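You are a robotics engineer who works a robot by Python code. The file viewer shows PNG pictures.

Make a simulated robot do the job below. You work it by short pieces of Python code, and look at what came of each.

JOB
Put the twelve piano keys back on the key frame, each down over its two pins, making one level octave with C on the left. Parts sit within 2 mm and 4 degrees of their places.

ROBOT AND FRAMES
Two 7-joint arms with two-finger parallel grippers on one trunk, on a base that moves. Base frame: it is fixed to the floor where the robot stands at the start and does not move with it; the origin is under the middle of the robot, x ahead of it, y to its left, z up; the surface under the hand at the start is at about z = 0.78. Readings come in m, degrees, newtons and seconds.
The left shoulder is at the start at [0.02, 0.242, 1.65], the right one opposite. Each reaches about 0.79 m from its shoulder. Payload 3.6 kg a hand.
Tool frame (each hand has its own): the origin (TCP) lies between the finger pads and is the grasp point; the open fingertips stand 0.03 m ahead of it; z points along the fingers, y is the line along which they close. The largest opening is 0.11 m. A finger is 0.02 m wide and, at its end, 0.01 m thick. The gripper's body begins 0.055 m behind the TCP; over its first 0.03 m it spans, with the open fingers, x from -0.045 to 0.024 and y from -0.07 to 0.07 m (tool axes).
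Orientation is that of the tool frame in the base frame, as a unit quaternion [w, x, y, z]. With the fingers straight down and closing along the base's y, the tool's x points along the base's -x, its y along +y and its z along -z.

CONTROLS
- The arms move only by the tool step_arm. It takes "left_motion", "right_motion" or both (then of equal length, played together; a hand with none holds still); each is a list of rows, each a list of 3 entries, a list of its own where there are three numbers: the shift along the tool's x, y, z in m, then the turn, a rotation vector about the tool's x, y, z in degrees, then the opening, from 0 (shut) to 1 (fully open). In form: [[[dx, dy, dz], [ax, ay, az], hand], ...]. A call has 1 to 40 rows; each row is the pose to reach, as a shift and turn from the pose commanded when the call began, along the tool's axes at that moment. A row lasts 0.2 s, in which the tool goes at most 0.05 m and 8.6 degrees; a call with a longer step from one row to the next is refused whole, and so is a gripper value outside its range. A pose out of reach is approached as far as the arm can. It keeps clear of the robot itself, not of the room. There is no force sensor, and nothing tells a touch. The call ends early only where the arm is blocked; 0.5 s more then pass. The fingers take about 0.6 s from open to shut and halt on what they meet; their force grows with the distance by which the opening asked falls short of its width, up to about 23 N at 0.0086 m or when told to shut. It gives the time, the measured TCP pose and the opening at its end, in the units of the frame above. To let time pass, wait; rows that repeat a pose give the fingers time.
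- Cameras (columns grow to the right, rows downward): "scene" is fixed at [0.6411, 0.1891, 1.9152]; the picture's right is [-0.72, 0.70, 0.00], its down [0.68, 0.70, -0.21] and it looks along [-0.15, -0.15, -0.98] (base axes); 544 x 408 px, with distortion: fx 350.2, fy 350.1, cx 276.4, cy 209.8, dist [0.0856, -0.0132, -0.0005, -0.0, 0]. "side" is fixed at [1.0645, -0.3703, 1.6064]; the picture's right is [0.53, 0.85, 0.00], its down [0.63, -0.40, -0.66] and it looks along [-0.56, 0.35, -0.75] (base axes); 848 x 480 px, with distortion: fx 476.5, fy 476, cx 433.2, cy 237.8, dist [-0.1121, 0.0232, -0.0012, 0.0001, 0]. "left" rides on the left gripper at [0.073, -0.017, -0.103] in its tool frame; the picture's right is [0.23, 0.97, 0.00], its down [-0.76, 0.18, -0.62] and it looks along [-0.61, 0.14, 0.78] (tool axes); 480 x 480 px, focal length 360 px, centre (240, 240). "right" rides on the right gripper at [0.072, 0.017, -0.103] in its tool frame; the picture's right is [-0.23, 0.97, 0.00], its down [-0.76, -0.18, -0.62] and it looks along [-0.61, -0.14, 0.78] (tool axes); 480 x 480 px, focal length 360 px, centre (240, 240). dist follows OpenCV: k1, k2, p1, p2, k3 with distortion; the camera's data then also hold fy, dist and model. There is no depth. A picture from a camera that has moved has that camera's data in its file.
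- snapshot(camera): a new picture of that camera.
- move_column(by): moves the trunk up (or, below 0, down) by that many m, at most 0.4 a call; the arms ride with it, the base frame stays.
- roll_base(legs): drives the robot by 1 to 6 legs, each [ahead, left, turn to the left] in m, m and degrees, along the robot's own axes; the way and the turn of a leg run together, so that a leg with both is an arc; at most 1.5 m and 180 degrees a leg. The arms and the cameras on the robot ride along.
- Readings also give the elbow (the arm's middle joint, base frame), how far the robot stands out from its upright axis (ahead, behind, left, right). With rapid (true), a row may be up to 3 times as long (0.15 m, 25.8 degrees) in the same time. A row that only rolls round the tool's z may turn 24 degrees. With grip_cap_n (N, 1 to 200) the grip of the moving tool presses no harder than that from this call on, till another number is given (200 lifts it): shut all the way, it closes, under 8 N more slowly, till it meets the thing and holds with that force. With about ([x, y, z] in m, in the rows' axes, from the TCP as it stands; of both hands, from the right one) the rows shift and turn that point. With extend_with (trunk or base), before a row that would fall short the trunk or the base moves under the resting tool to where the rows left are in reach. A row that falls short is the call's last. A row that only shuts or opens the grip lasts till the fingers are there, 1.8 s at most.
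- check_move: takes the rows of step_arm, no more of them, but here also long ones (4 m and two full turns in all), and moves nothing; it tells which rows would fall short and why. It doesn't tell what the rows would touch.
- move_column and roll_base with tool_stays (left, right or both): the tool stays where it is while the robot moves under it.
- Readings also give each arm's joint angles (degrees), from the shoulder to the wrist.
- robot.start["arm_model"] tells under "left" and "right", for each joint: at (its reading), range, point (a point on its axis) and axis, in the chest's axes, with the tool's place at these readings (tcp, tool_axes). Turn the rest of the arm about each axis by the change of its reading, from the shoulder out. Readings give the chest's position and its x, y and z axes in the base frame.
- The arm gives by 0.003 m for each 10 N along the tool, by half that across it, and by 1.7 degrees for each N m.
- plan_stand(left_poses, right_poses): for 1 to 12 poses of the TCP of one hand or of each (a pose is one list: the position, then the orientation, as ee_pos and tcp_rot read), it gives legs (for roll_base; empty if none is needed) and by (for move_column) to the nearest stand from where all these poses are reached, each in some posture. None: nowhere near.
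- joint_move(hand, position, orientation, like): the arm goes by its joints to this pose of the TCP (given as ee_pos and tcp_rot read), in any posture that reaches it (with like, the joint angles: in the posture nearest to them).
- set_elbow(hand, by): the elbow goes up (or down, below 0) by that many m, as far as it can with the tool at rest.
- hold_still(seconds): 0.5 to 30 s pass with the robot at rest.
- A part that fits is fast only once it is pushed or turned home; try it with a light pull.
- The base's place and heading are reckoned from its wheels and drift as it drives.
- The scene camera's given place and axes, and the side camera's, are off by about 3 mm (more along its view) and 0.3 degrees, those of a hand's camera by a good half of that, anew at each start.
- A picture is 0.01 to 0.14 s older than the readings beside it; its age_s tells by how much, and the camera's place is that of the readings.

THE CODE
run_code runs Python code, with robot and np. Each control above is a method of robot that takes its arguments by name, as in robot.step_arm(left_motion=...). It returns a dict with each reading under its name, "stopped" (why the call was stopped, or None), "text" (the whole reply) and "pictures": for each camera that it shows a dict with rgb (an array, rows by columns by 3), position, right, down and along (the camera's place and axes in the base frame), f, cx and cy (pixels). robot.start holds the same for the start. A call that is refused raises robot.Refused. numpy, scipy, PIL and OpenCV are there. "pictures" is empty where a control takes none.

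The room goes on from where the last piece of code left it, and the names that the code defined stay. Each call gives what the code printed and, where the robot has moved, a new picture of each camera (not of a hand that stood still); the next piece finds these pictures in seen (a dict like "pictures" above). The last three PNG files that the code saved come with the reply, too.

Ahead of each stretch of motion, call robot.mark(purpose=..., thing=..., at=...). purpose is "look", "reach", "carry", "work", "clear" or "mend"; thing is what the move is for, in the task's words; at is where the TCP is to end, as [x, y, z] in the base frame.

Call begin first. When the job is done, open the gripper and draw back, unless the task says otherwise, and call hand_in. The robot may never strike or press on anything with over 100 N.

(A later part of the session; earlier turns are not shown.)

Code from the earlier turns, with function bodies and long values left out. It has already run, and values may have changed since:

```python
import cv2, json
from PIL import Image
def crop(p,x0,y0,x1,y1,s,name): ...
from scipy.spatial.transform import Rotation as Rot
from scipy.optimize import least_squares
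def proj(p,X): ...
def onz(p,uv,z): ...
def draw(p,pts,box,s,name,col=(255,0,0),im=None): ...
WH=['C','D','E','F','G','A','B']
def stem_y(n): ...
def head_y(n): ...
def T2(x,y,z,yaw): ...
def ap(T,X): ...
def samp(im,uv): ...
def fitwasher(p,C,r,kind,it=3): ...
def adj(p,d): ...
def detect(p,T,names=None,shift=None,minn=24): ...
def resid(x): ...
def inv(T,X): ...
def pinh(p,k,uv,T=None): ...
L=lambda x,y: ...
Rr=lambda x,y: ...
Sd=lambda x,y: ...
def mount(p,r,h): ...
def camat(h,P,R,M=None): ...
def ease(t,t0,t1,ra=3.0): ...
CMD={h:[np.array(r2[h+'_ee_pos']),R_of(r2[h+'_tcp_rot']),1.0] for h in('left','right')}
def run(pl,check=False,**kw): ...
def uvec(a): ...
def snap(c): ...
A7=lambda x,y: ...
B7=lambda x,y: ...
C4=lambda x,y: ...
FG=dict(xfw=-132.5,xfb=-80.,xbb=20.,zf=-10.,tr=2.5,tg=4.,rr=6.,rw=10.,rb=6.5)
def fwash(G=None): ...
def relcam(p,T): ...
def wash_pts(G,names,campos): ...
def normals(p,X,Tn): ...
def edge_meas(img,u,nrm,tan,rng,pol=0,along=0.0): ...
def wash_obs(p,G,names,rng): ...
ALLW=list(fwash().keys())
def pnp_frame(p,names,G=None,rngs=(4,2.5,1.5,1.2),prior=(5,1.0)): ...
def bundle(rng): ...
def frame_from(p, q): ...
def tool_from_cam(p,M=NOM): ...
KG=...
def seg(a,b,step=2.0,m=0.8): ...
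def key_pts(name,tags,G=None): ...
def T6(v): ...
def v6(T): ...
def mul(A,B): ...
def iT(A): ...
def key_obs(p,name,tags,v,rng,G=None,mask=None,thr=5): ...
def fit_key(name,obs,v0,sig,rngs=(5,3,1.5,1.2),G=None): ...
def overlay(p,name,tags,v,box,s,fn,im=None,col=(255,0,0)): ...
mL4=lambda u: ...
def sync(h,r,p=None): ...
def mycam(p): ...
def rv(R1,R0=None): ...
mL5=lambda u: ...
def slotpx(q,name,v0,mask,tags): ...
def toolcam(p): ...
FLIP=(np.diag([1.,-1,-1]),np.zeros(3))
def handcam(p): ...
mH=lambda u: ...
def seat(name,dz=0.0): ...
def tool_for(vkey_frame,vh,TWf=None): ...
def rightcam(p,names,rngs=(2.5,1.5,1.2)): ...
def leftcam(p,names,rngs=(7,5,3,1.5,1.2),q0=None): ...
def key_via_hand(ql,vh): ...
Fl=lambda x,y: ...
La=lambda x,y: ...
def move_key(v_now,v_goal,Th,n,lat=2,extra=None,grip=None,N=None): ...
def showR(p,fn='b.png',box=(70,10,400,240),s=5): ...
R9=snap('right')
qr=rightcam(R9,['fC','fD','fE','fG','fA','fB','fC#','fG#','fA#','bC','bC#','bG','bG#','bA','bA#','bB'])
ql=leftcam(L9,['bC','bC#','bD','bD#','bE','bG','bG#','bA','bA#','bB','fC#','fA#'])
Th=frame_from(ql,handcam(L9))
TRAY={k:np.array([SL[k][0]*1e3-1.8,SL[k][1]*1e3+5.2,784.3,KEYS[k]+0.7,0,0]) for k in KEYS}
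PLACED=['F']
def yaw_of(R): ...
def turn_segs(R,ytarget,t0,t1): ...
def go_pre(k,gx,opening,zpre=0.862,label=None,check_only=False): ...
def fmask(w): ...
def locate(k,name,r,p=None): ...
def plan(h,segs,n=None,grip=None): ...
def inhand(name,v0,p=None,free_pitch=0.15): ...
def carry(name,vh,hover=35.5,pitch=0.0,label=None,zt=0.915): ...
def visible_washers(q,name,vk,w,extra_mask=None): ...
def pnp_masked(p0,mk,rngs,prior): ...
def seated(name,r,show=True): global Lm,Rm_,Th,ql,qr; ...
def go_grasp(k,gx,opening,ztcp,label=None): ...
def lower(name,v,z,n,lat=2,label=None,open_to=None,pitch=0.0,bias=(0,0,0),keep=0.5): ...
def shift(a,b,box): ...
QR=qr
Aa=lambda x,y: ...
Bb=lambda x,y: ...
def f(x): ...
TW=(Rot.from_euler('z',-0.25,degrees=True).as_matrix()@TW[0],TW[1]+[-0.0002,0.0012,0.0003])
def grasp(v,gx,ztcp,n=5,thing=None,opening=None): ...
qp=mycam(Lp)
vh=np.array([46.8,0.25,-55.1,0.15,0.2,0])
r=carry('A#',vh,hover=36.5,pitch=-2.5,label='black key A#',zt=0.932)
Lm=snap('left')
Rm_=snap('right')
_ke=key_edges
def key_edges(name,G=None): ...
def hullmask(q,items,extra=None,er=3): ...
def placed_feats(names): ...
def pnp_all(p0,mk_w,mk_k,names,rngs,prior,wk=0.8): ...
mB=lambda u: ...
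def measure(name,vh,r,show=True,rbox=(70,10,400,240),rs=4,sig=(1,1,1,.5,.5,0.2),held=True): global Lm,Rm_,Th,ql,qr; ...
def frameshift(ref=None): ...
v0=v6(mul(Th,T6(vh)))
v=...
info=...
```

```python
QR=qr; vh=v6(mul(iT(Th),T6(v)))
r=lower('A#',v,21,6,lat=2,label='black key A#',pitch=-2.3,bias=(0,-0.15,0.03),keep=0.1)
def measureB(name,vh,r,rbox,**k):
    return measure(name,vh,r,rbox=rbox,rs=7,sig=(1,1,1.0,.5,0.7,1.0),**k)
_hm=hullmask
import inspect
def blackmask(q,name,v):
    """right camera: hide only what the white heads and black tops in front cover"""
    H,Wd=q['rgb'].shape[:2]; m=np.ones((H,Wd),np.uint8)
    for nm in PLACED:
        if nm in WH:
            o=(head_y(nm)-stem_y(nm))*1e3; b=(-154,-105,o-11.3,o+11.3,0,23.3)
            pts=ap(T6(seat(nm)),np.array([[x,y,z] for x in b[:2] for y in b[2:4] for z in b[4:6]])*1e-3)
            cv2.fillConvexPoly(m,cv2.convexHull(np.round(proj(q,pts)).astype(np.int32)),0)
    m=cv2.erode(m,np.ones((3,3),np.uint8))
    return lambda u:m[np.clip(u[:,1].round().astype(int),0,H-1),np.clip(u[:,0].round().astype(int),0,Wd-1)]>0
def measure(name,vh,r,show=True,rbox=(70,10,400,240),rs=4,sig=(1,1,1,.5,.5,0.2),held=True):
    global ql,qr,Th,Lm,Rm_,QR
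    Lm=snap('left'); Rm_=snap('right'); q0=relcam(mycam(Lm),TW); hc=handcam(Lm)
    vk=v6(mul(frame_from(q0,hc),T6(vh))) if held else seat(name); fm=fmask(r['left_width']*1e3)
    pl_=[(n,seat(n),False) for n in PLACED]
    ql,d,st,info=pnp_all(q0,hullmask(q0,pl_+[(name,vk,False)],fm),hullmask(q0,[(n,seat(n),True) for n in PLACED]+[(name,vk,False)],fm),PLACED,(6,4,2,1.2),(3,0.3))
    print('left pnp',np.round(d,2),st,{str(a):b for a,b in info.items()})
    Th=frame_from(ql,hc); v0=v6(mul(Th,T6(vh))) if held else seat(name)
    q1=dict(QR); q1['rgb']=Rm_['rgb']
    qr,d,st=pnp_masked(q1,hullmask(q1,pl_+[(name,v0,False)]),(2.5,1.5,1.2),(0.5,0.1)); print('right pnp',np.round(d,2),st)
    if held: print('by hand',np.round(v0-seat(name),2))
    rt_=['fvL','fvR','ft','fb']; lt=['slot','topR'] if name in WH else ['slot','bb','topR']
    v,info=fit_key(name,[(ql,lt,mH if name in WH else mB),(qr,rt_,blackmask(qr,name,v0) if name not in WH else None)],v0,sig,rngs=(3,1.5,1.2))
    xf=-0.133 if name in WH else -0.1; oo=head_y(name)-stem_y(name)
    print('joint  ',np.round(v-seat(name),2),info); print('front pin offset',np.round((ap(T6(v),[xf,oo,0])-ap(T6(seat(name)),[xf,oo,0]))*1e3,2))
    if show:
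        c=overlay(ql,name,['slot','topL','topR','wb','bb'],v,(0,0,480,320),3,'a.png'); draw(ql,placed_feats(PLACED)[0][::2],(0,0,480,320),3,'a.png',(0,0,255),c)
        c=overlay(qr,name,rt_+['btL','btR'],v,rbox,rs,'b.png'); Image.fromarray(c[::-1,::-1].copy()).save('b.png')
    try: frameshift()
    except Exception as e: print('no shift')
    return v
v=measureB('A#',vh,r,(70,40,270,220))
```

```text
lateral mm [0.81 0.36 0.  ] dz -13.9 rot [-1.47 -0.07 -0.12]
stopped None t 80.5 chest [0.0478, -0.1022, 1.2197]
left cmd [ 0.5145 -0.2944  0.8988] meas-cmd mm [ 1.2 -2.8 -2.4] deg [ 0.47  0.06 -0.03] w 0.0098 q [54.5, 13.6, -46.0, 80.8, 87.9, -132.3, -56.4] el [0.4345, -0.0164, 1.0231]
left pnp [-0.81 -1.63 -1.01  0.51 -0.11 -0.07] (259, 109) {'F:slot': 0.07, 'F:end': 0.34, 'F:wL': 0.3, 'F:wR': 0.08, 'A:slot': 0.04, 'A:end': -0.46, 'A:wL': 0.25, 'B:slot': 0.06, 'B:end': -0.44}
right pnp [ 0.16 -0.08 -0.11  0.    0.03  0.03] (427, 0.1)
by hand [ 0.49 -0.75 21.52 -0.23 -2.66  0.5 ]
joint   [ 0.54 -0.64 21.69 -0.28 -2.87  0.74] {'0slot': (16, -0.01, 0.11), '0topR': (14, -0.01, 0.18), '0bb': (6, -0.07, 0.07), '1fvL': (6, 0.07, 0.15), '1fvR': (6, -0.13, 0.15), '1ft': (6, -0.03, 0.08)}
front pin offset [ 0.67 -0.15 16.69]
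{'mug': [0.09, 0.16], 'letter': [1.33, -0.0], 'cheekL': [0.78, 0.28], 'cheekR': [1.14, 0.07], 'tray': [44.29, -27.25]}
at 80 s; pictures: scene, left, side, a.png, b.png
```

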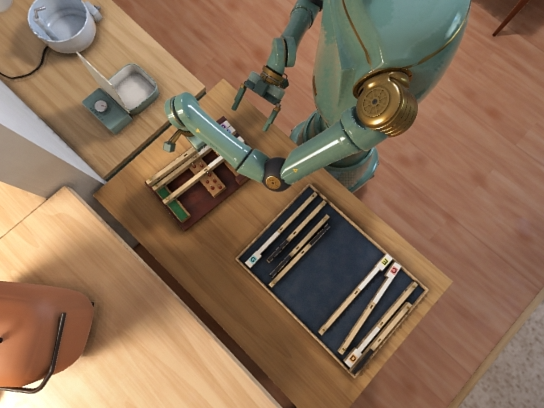

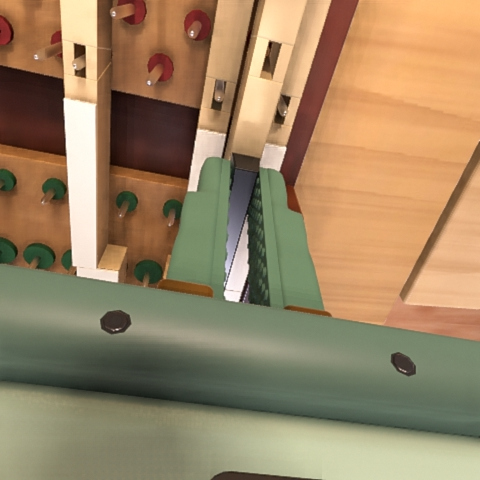

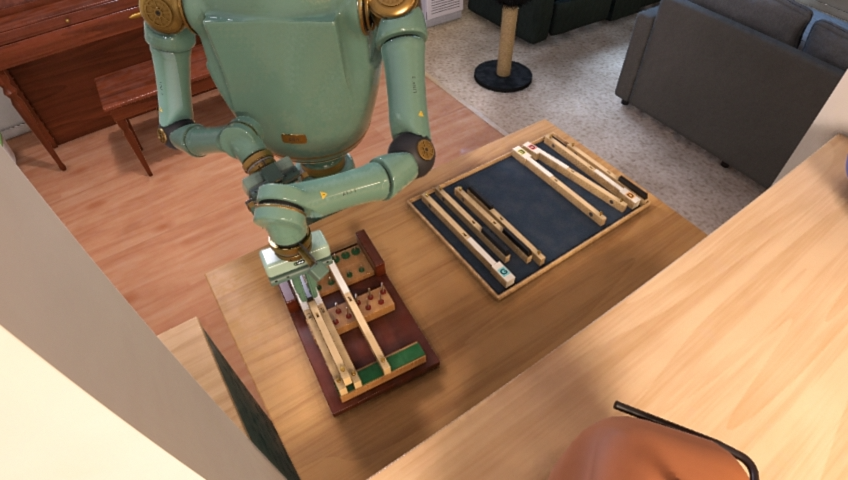

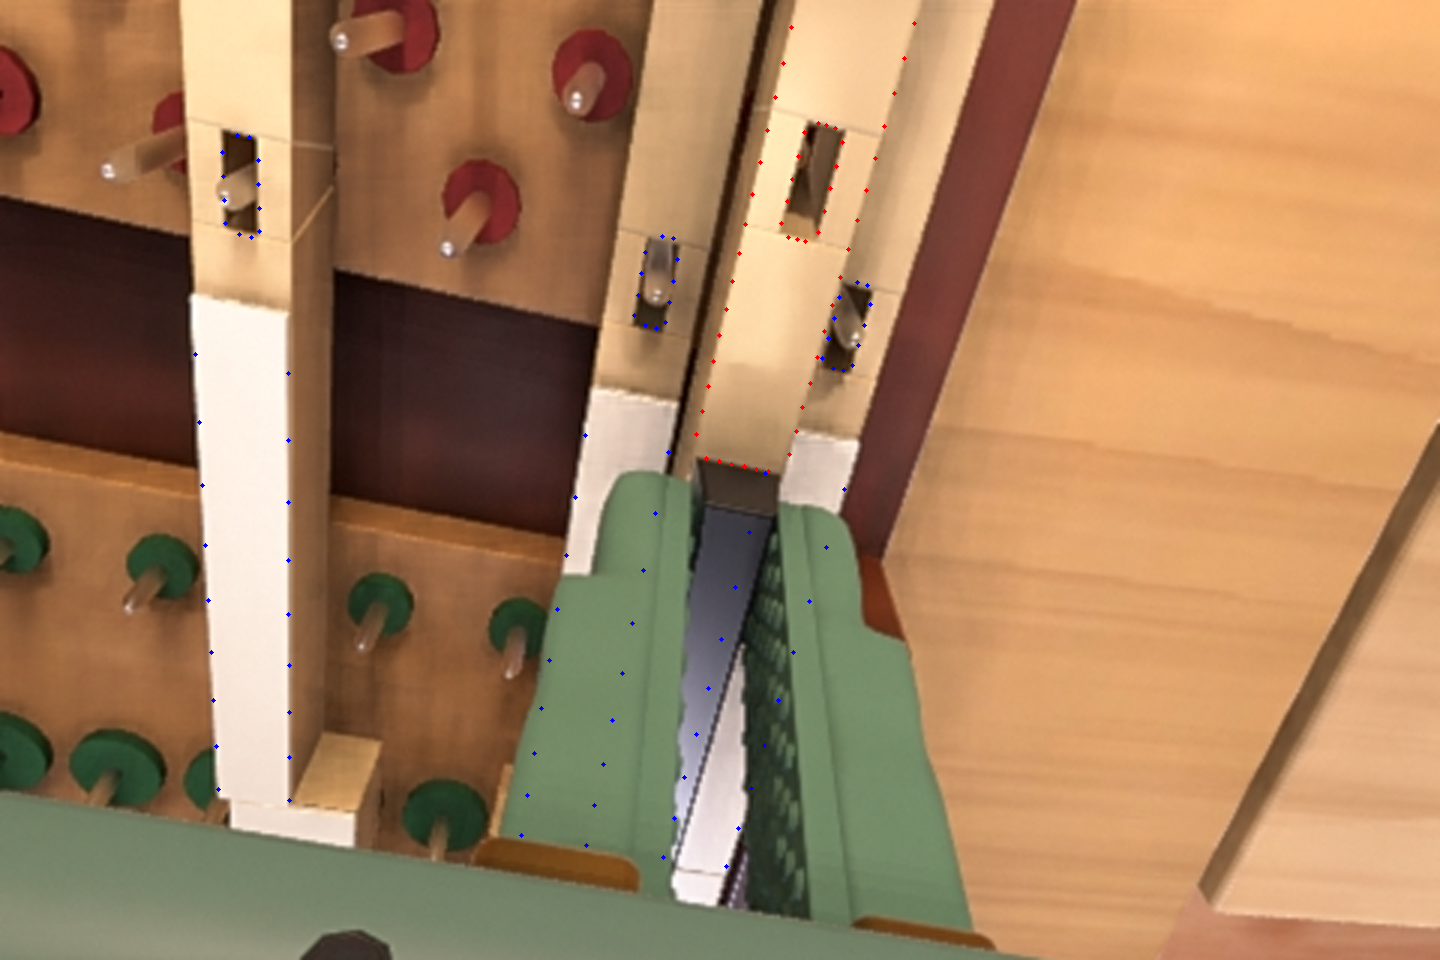

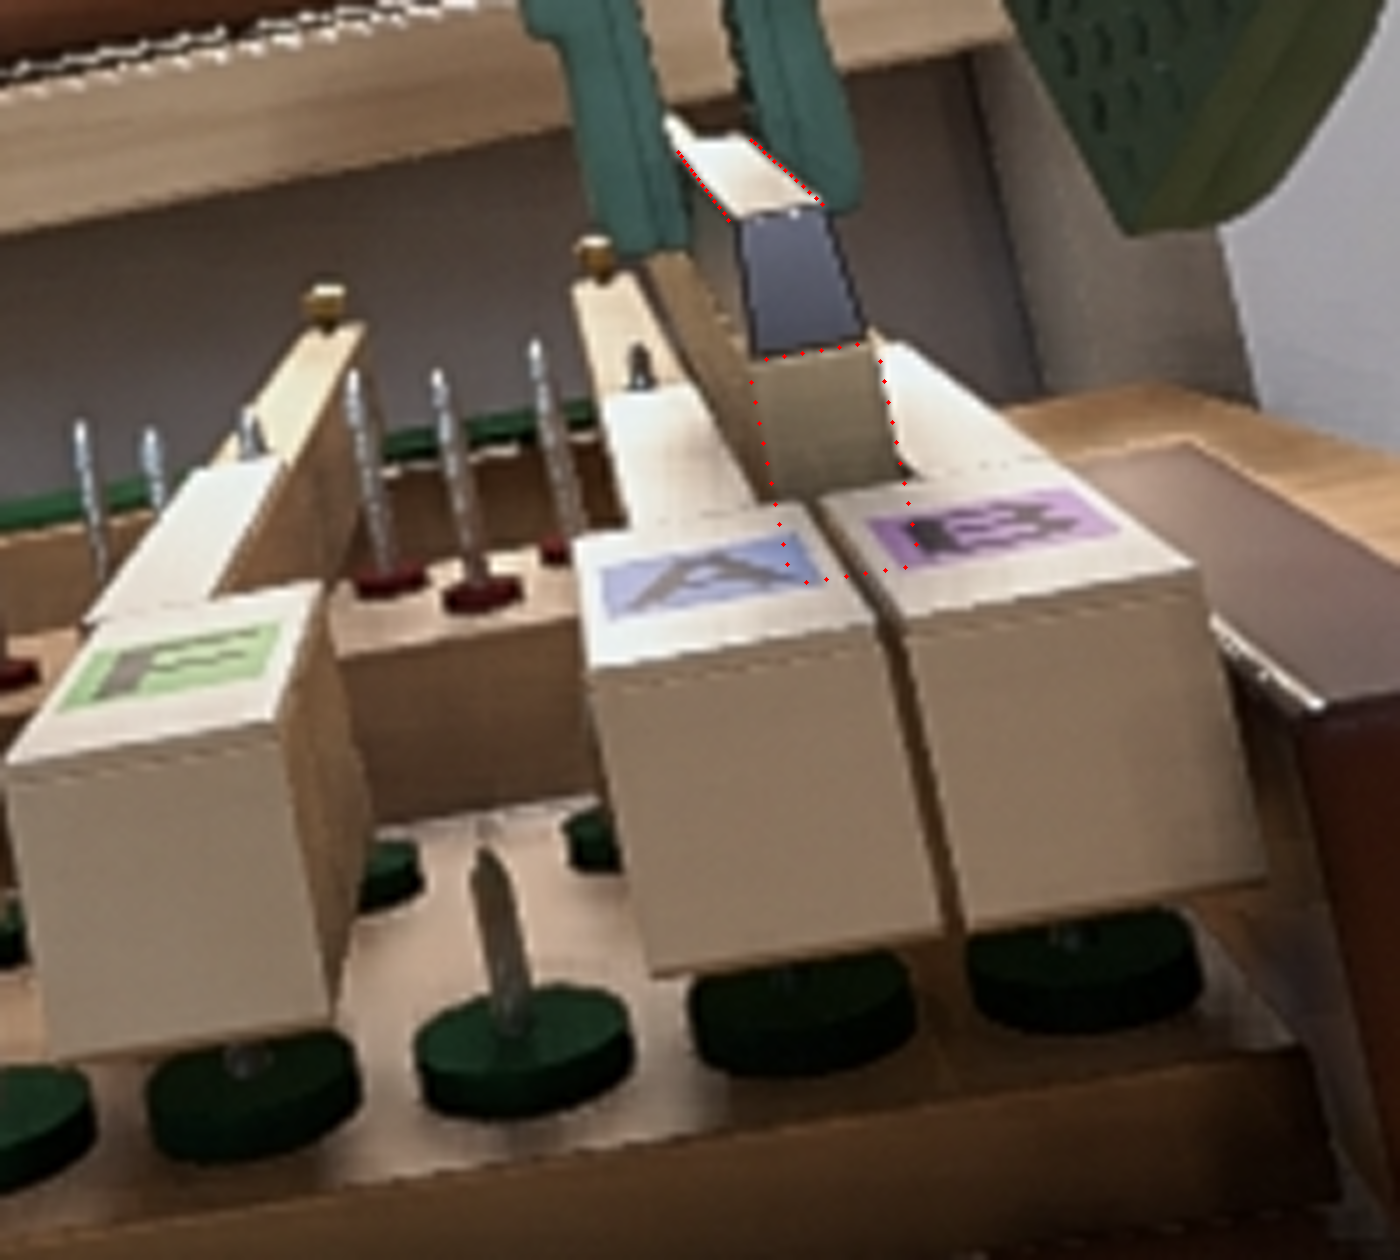

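```python
def key_path(name,v,z,n,label,bias=(0,0,0),lat=2,pitch=0.0,pt=None,keep=0.3,open_to=None,x_gain=1.0,wait=1):
    g=seat(name,z); g[4]=pitch; g[5]=keep*v[5]; g[[0,1,3]]+=bias; g[0]=v[0]+x_gain*(g[0]-v[0])
    pt=pt or (0,lat); P0_,R0,g0=CMD['left']; rows=[];poses=[]; N=n+(wait+1 if open_to else 0)
    for t in range(1,N+1):
        e=float(ease(t,0,lat,1)); w=v+e*(g-v); w[2]=v[2]+float(ease(t,max(0,lat-2),n,3))*(g[2]-v[2]); w[4]=v[4]+float(ease(t,pt[0],pt[1],2))*(g[4]-v[4])
        Th2=mul(mul(T6(w),iT(T6(v))),Th); rel=mul(mul(FLIP,mul(iT(Th),Th2)),FLIP)
        gg=open_to/110 if (open_to and t==N) else g0
        rows.append([[float(a) for a in rel[1]],[float(a) for a in Rot.from_matrix(rel[0]).as_rotvec(degrees=True)],float(gg)])
        poses.append((P0_+R0.apply(rel[1]),R0*Rot.from_matrix(rel[0]),gg))
    print('change',np.round(g-v,2))
    robot.mark(purpose='carry',thing=label,at=[float(a) for a in poses[-1][0]])
    return run(dict(left=(rows,poses)))
r=key_path('A#',v,1.0,7,'black key A#',bias=(0,-0.15,0.05),pt=(3,7),open_to=17.0,x_gain=0.7)
v=measureB('A#',vh,r,(70,40,270,220),held=False)
```

```text
change [ -0.38   0.49 -20.69   0.33   2.87  -0.52]
stopped None t 82.6 chest [0.0476, -0.1023, 1.2198]
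left cmd [ 0.5169 -0.294   0.8805] meas-cmd mm [ 1.1 -1.2 -1.3] deg [0.11 0.17 0.07] w 0.0169 q [53.3, 13.3, -44.7, 77.1, 86.2, -127.9, -61.5] el [0.4277, -0.0191, 1.0216]
left pnp [-0.27 -0.62 -1.78  0.4   0.07  0.06] (168, 106) {'F:slot': -0.04, 'F:end': 0.28, 'F:wL': 0.2, 'F:wR': -0.02, 'A:slot': 0.07, 'A:end': -0.47, 'B:slot': 0.01, 'B:end': -0.35}
right pnp [-0.02 -0.06 -0.    0.01  0.    0.02] (425, 0.11)
joint   [-0.19 -0.19 -0.1   0.23 -0.16 -0.18] {'0slot': (16, -0.07, 0.25), '0topR': (15, 0.06, 0.07), '0bb': (6, -0.02, 0.05)}
front pin offset [-0.19 -0.6  -0.38]
no shift
at 83 s; pictures: scene, left, side, a.png, b.png
```

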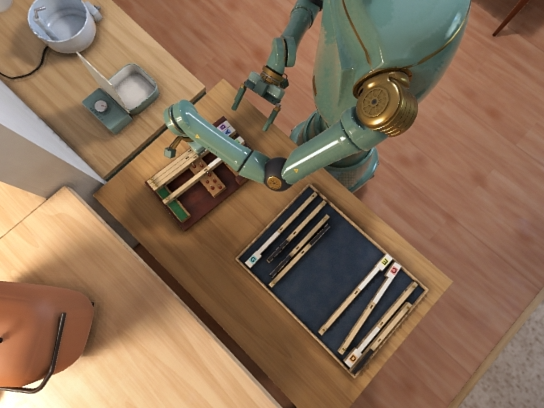

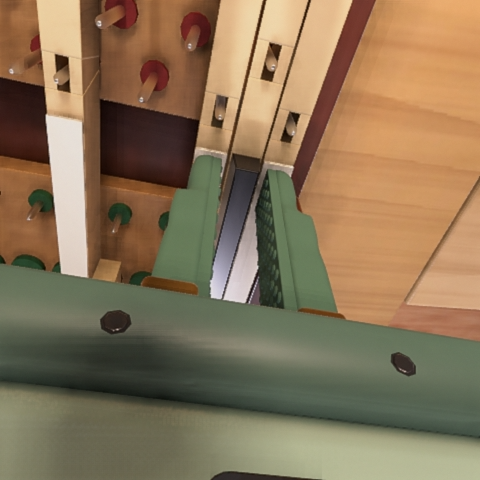

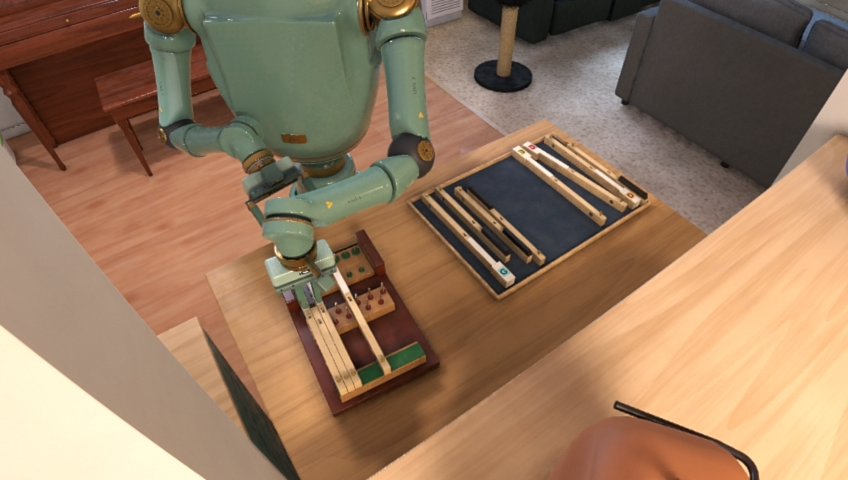

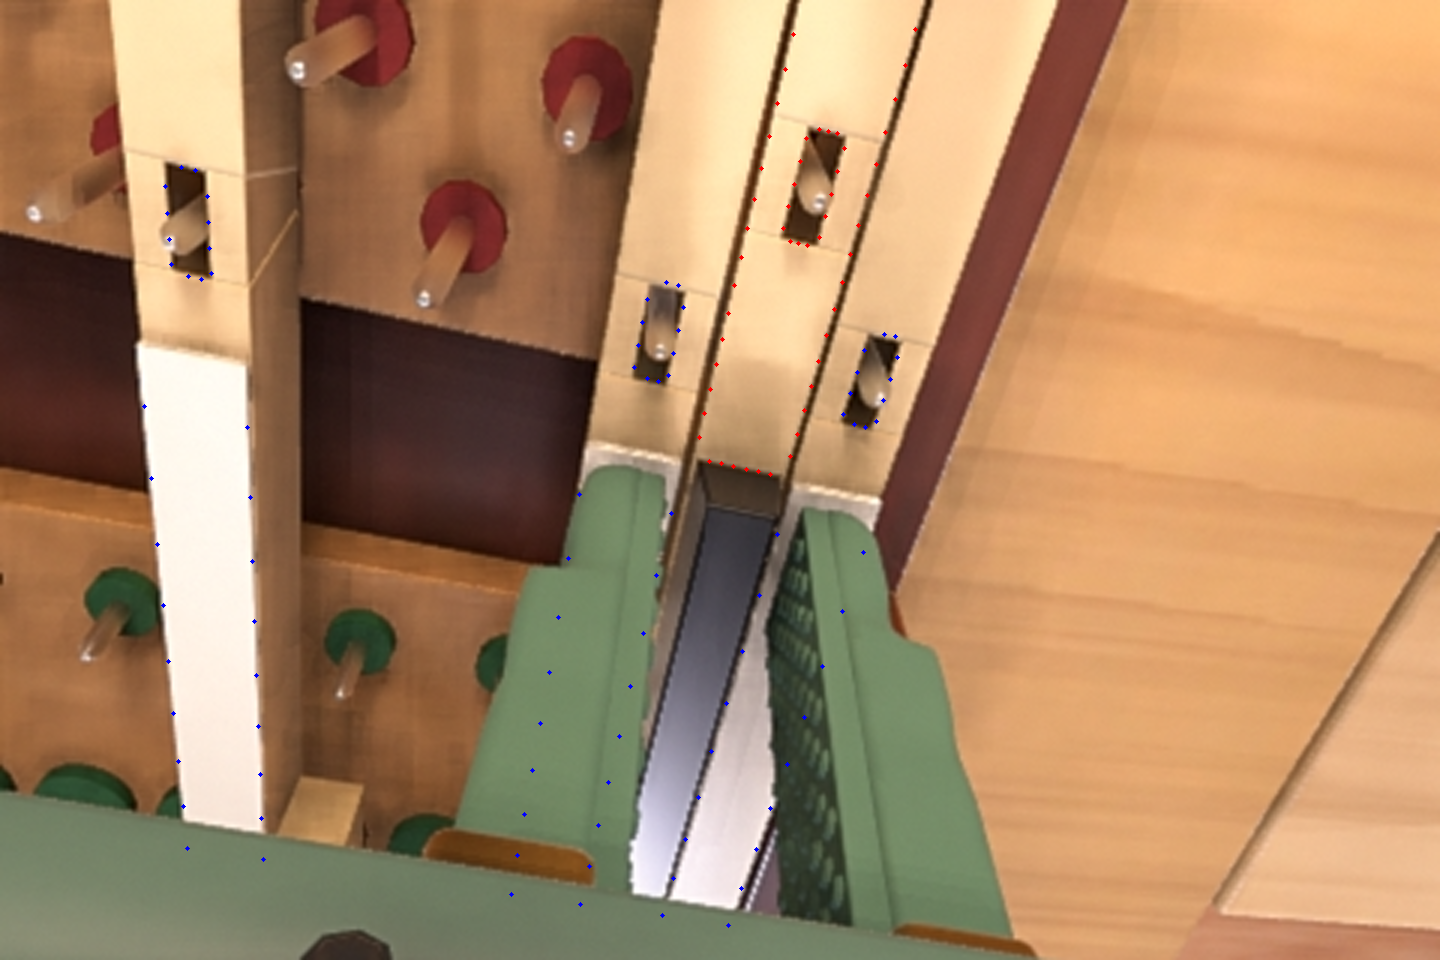

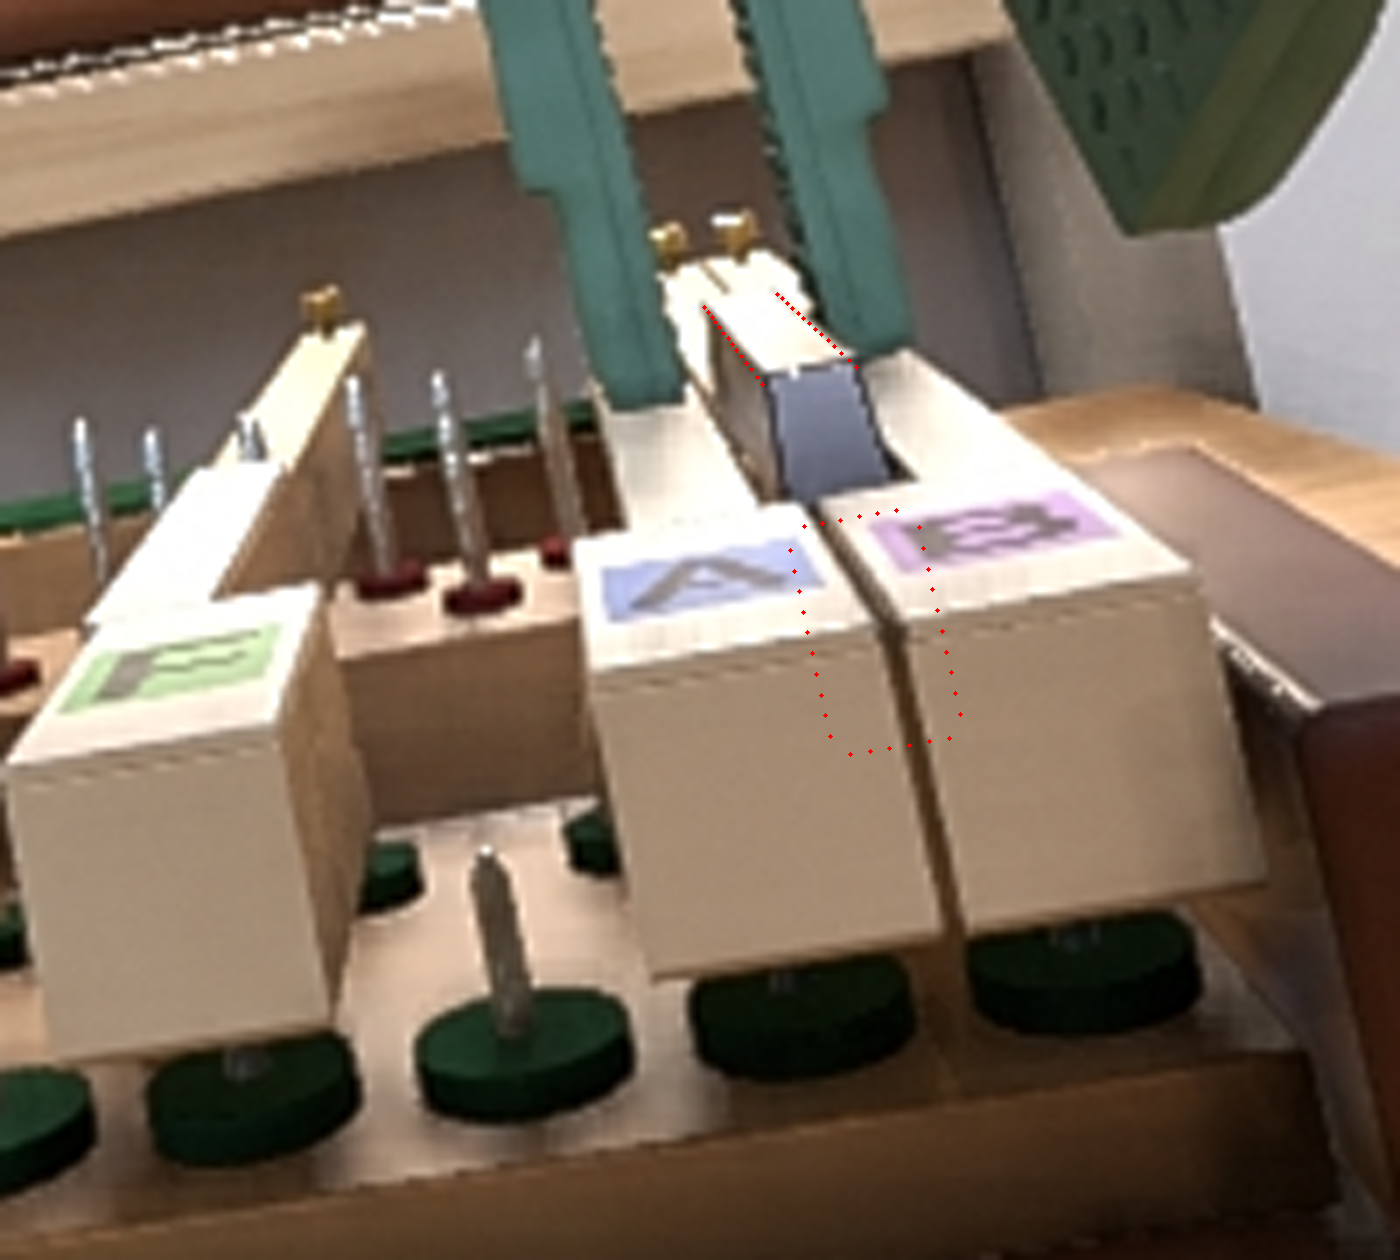

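```python
PLACED.append('A#'); QR=qr
def frameshift(ref=None):
    ref=ref or R9; o={}
    for nm,box in dict(mug=(320,185,375,225),letter=(135,0,220,14),cheekL=(345,40,420,110),cheekR=(25,45,80,120)).items():
        try: o[nm]=shift(ref,Rm_,box)[0].tolist()
        except Exception: pass
    print(o)
X=inv(T6(TRAY['G']),onz(qp,[C4(1166,7)],0.8076))*1e3; print('G white edge at',X)
TRAY['G'][:2]+=(X[0,0]+15)*uvec(TRAY['G'][3])[:2]
TW=(TW[0],TW[1]+[0.0003,0.0003,0.0008])
r=go_grasp('G',-26,26,0.8272)
if r:
    vh=inhand('G',[26,0,-42.9,0,0,0])
    if 0.010<r['left_width']<0.014 and abs(vh[1])<1:
        r=carry('G',vh,hover=36.5,pitch=-1.0,zt=0.922)
        if r: v=measure('G',vh,r)
```

```text
G white edge at [[-17.3255  -6.4945  23.3   ]]
every row is in reach
stopped None t 90.0 chest [0.0478, -0.1021, 1.2192]
left cmd [0.5263 0.075  0.8272] meas-cmd mm [ 0.9 -2.8 -0.7] deg [0.11 0.12 0.14] w 0.0119 q [11.9, 78.4, -36.4, 113.7, 87.9, -79.8, 94.5] el [0.4076, 0.3054, 1.1397]
in hand [ 26.5024   0.106  -42.8992  -0.1302  -0.026   -0.0002] {'0slot': (16, 0.02, 0.06), '0topL': (15, -0.4, 0.4), '0topR': (15, 0.2, 0.2), '0wb': (4, -0.27, 0.27)}
every row is in reach
stopped None t 96.4 chest [0.0477, -0.1024, 1.2197]
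left cmd [ 0.5183 -0.2535  0.903 ] meas-cmd mm [ 0.4 -1.6 -0.9] deg [0.1  0.18 0.18] w 0.0119 q [51.9, 19.4, -43.7, 87.5, 96.3, -138.9, -51.5] el [0.441, 0.0121, 1.0195]
left pnp [ 0.41 -0.67 -0.19  0.24  0.16  0.11] (277, 135) {'F:slot': 0.03, 'F:end': 0.47, 'F:wL': 0.21, 'F:wR': -0.23, 'A:slot': 0.18, 'A:end': -0.45, 'B:slot': 0.04, 'B:end': -0.36, 'B:wR': -0.32, 'A#:slot': -0.01, 'A#:end': -0.09}
right pnp [ 0.11 -0.07  0.14 -0.    0.01  0.  ] (426, 0.11)
by hand [ 0.05 -0.16 36.36  0.1  -0.84  0.24]
joint   [ 0.05 -0.12 36.81  0.16 -0.61  0.21] {'0slot': (16, -0.05, 0.2), '0topR': (15, 0.02, 0.07), '1fvL': (10, -0.08, 0.19), '1fvR': (9, 0.0, 0.4), '1ft': (8, -0.2, 0.2), '1fb': (8, 0.18, 0.18)}
front pin offset [ 0.06 -0.48 35.38]
{'mug': [0.05, -0.05], 'letter': [1.36, -0.65], 'cheekL': [1.18, -0.45], 'cheekR': [1.19, -0.66]}
at 96 s; pictures: scene, left, side, a.png, b.png
```

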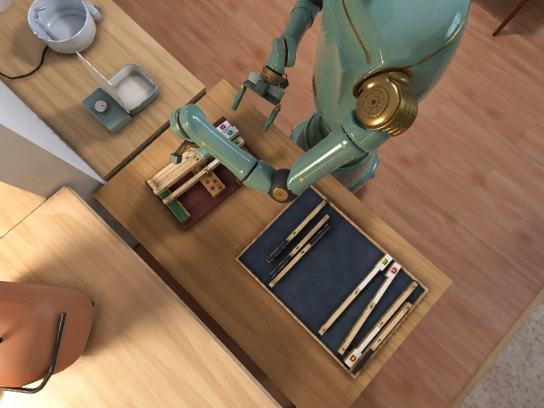

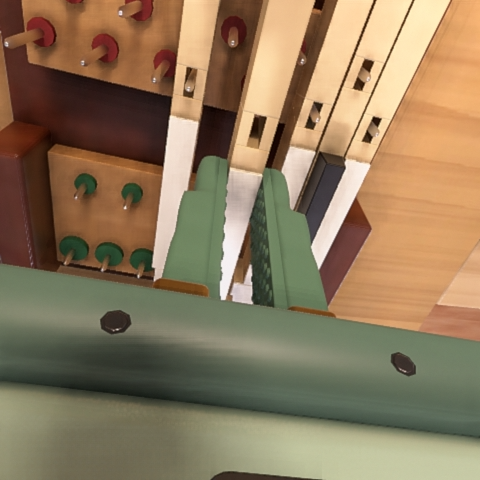

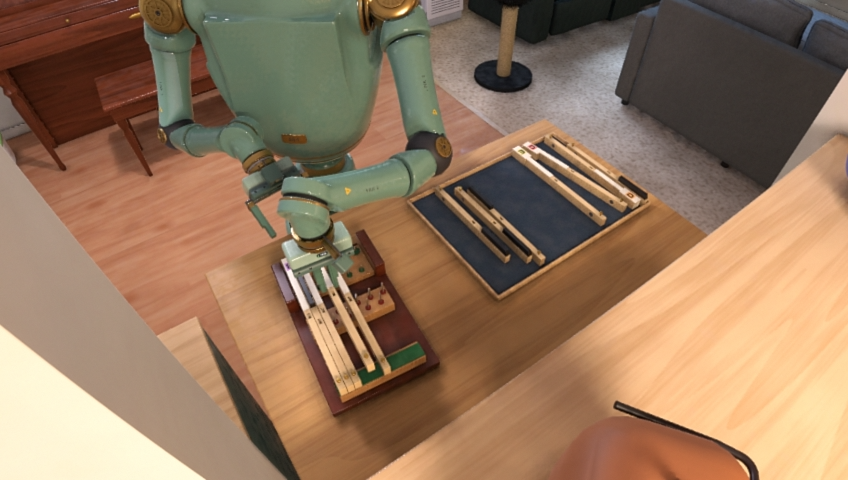

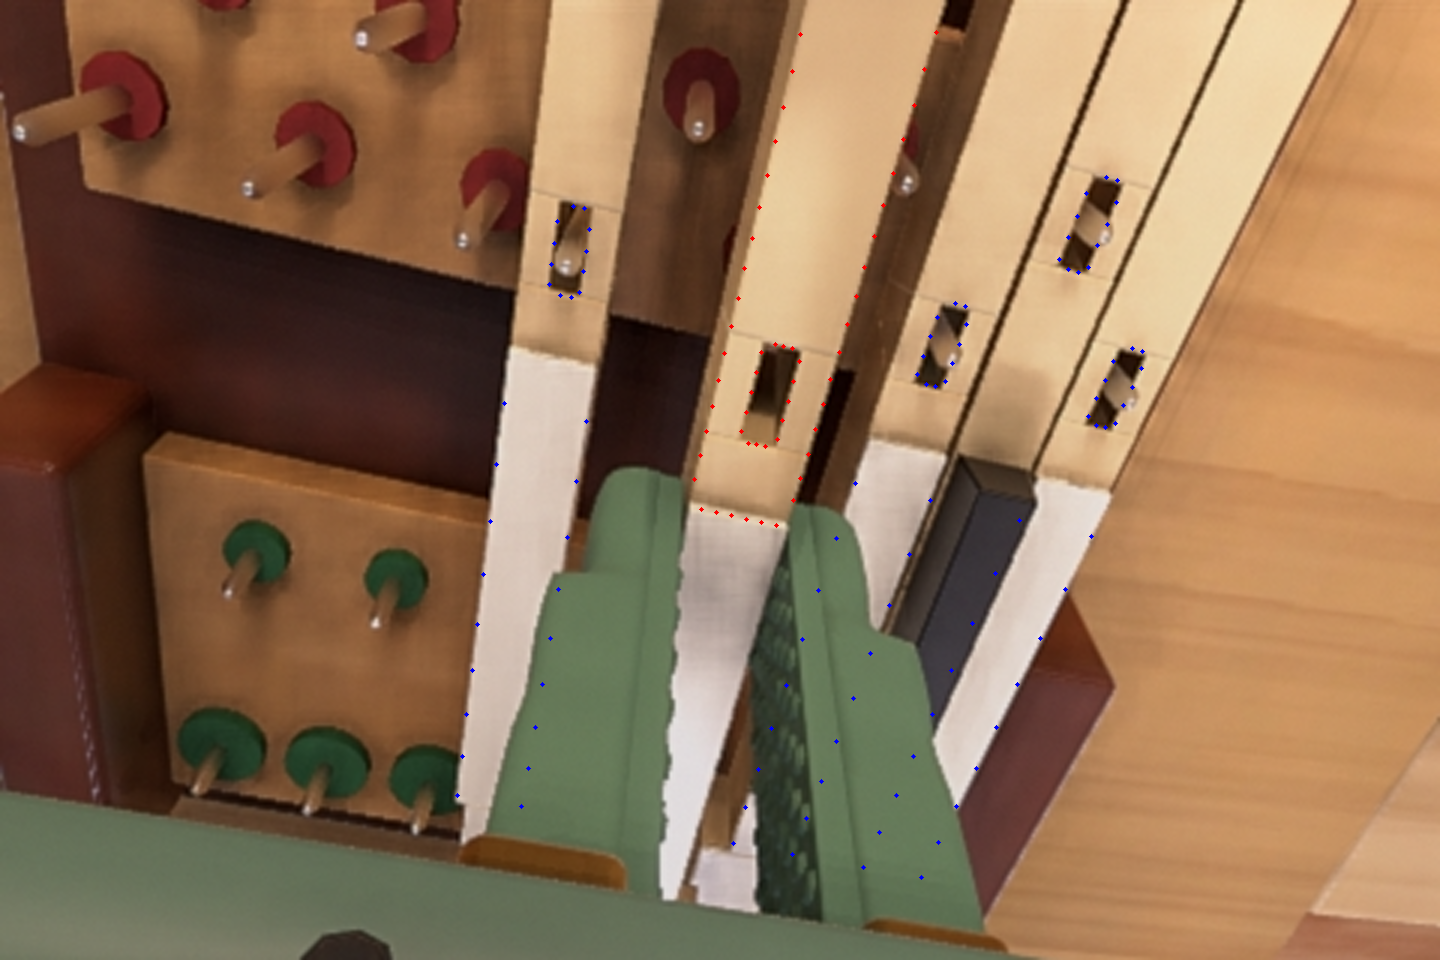

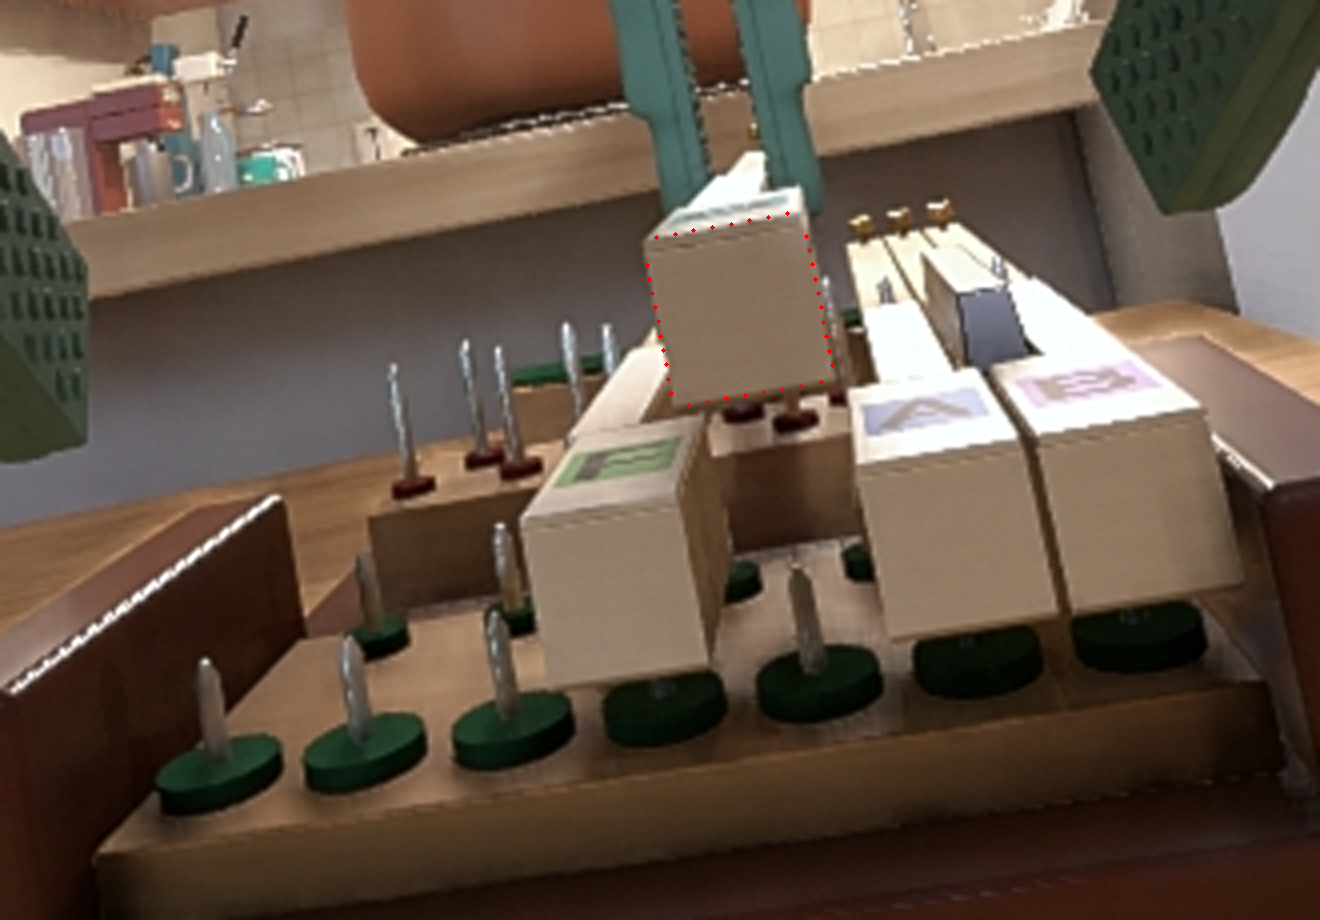

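```python
def heads(names):
    o={}
    for n_ in names:
        vv,info=fit_key(n_,[(qr,['fvL','fvR','ft','fb'],None)],seat(n_),[.3,1,.3,.01,.2,1.0],rngs=(2,1.2))
        o[n_]=np.round((ap(T6(vv),[-0.1535,head_y(n_)-stem_y(n_),0.022])-ap(T6(seat(n_)),[-0.1535,head_y(n_)-stem_y(n_),0.022]))*1e3,2).tolist()
    print('head fronts',o)
heads(['F','A','B'])
vh=v6(mul(iT(Th),T6(v)))
r=key_path('G',v,27,4,'key G',bias=(0,0.05,0),pitch=-0.8,keep=0.5); v=measure('G',vh,r,rbox=(130,50,290,200),rs=8)
```

```text
head fronts {'F': [-0.14, 0.21, 0.6], 'A': [-0.42, 0.14, 0.31], 'B': [-0.25, -0.52, 0.3]}
change [-0.05  0.17 -9.81 -0.16 -0.19 -0.1 ]
stopped None t 97.5 chest [0.0477, -0.1022, 1.2197]
left cmd [ 0.5181 -0.2532  0.8931] meas-cmd mm [ 0.9 -0.8 -2.2] deg [0.21 0.25 0.45] w 0.0119 q [50.7, 19.0, -43.4, 86.9, 93.6, -137.1, -53.4] el [0.4382, 0.0168, 1.0172]
left pnp [-0.18 -0.77 -0.14  0.39  0.19  0.33] (276, 132) {'F:slot': 0.03, 'F:end': 0.45, 'F:wL': 0.16, 'F:wR': -0.07, 'A:slot': 0.19, 'A:end': -0.43, 'B:slot': 0.04, 'B:end': -0.36, 'B:wR': -0.27, 'A#:slot': -0.01, 'A#:end': -0.09}
right pnp [ 0.04  0.2   0.   -0.02  0.   -0.01] (364, 0.12)
by hand [-0.58  0.15 27.03  0.22 -0.77  0.26]
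joint   [-0.59  0.17 26.98  0.22 -0.77  0.32] {'0slot': (16, -0.06, 0.21), '0topR': (15, -0.0, 0.06), '1fvL': (10, -0.04, 0.12), '1fvR': (10, 0.06, 0.28), '1ft': (8, -0.18, 0.18), '1fb': (8, 0.21, 0.32)}
front pin offset [-0.57 -0.34 25.18]
{'mug': [0.0, 0.02], 'letter': [1.11, -0.26], 'cheekL': [0.99, -0.28], 'cheekR': [0.99, -0.26]}
at 98 s; pictures: scene, left, side, a.png, b.png
```

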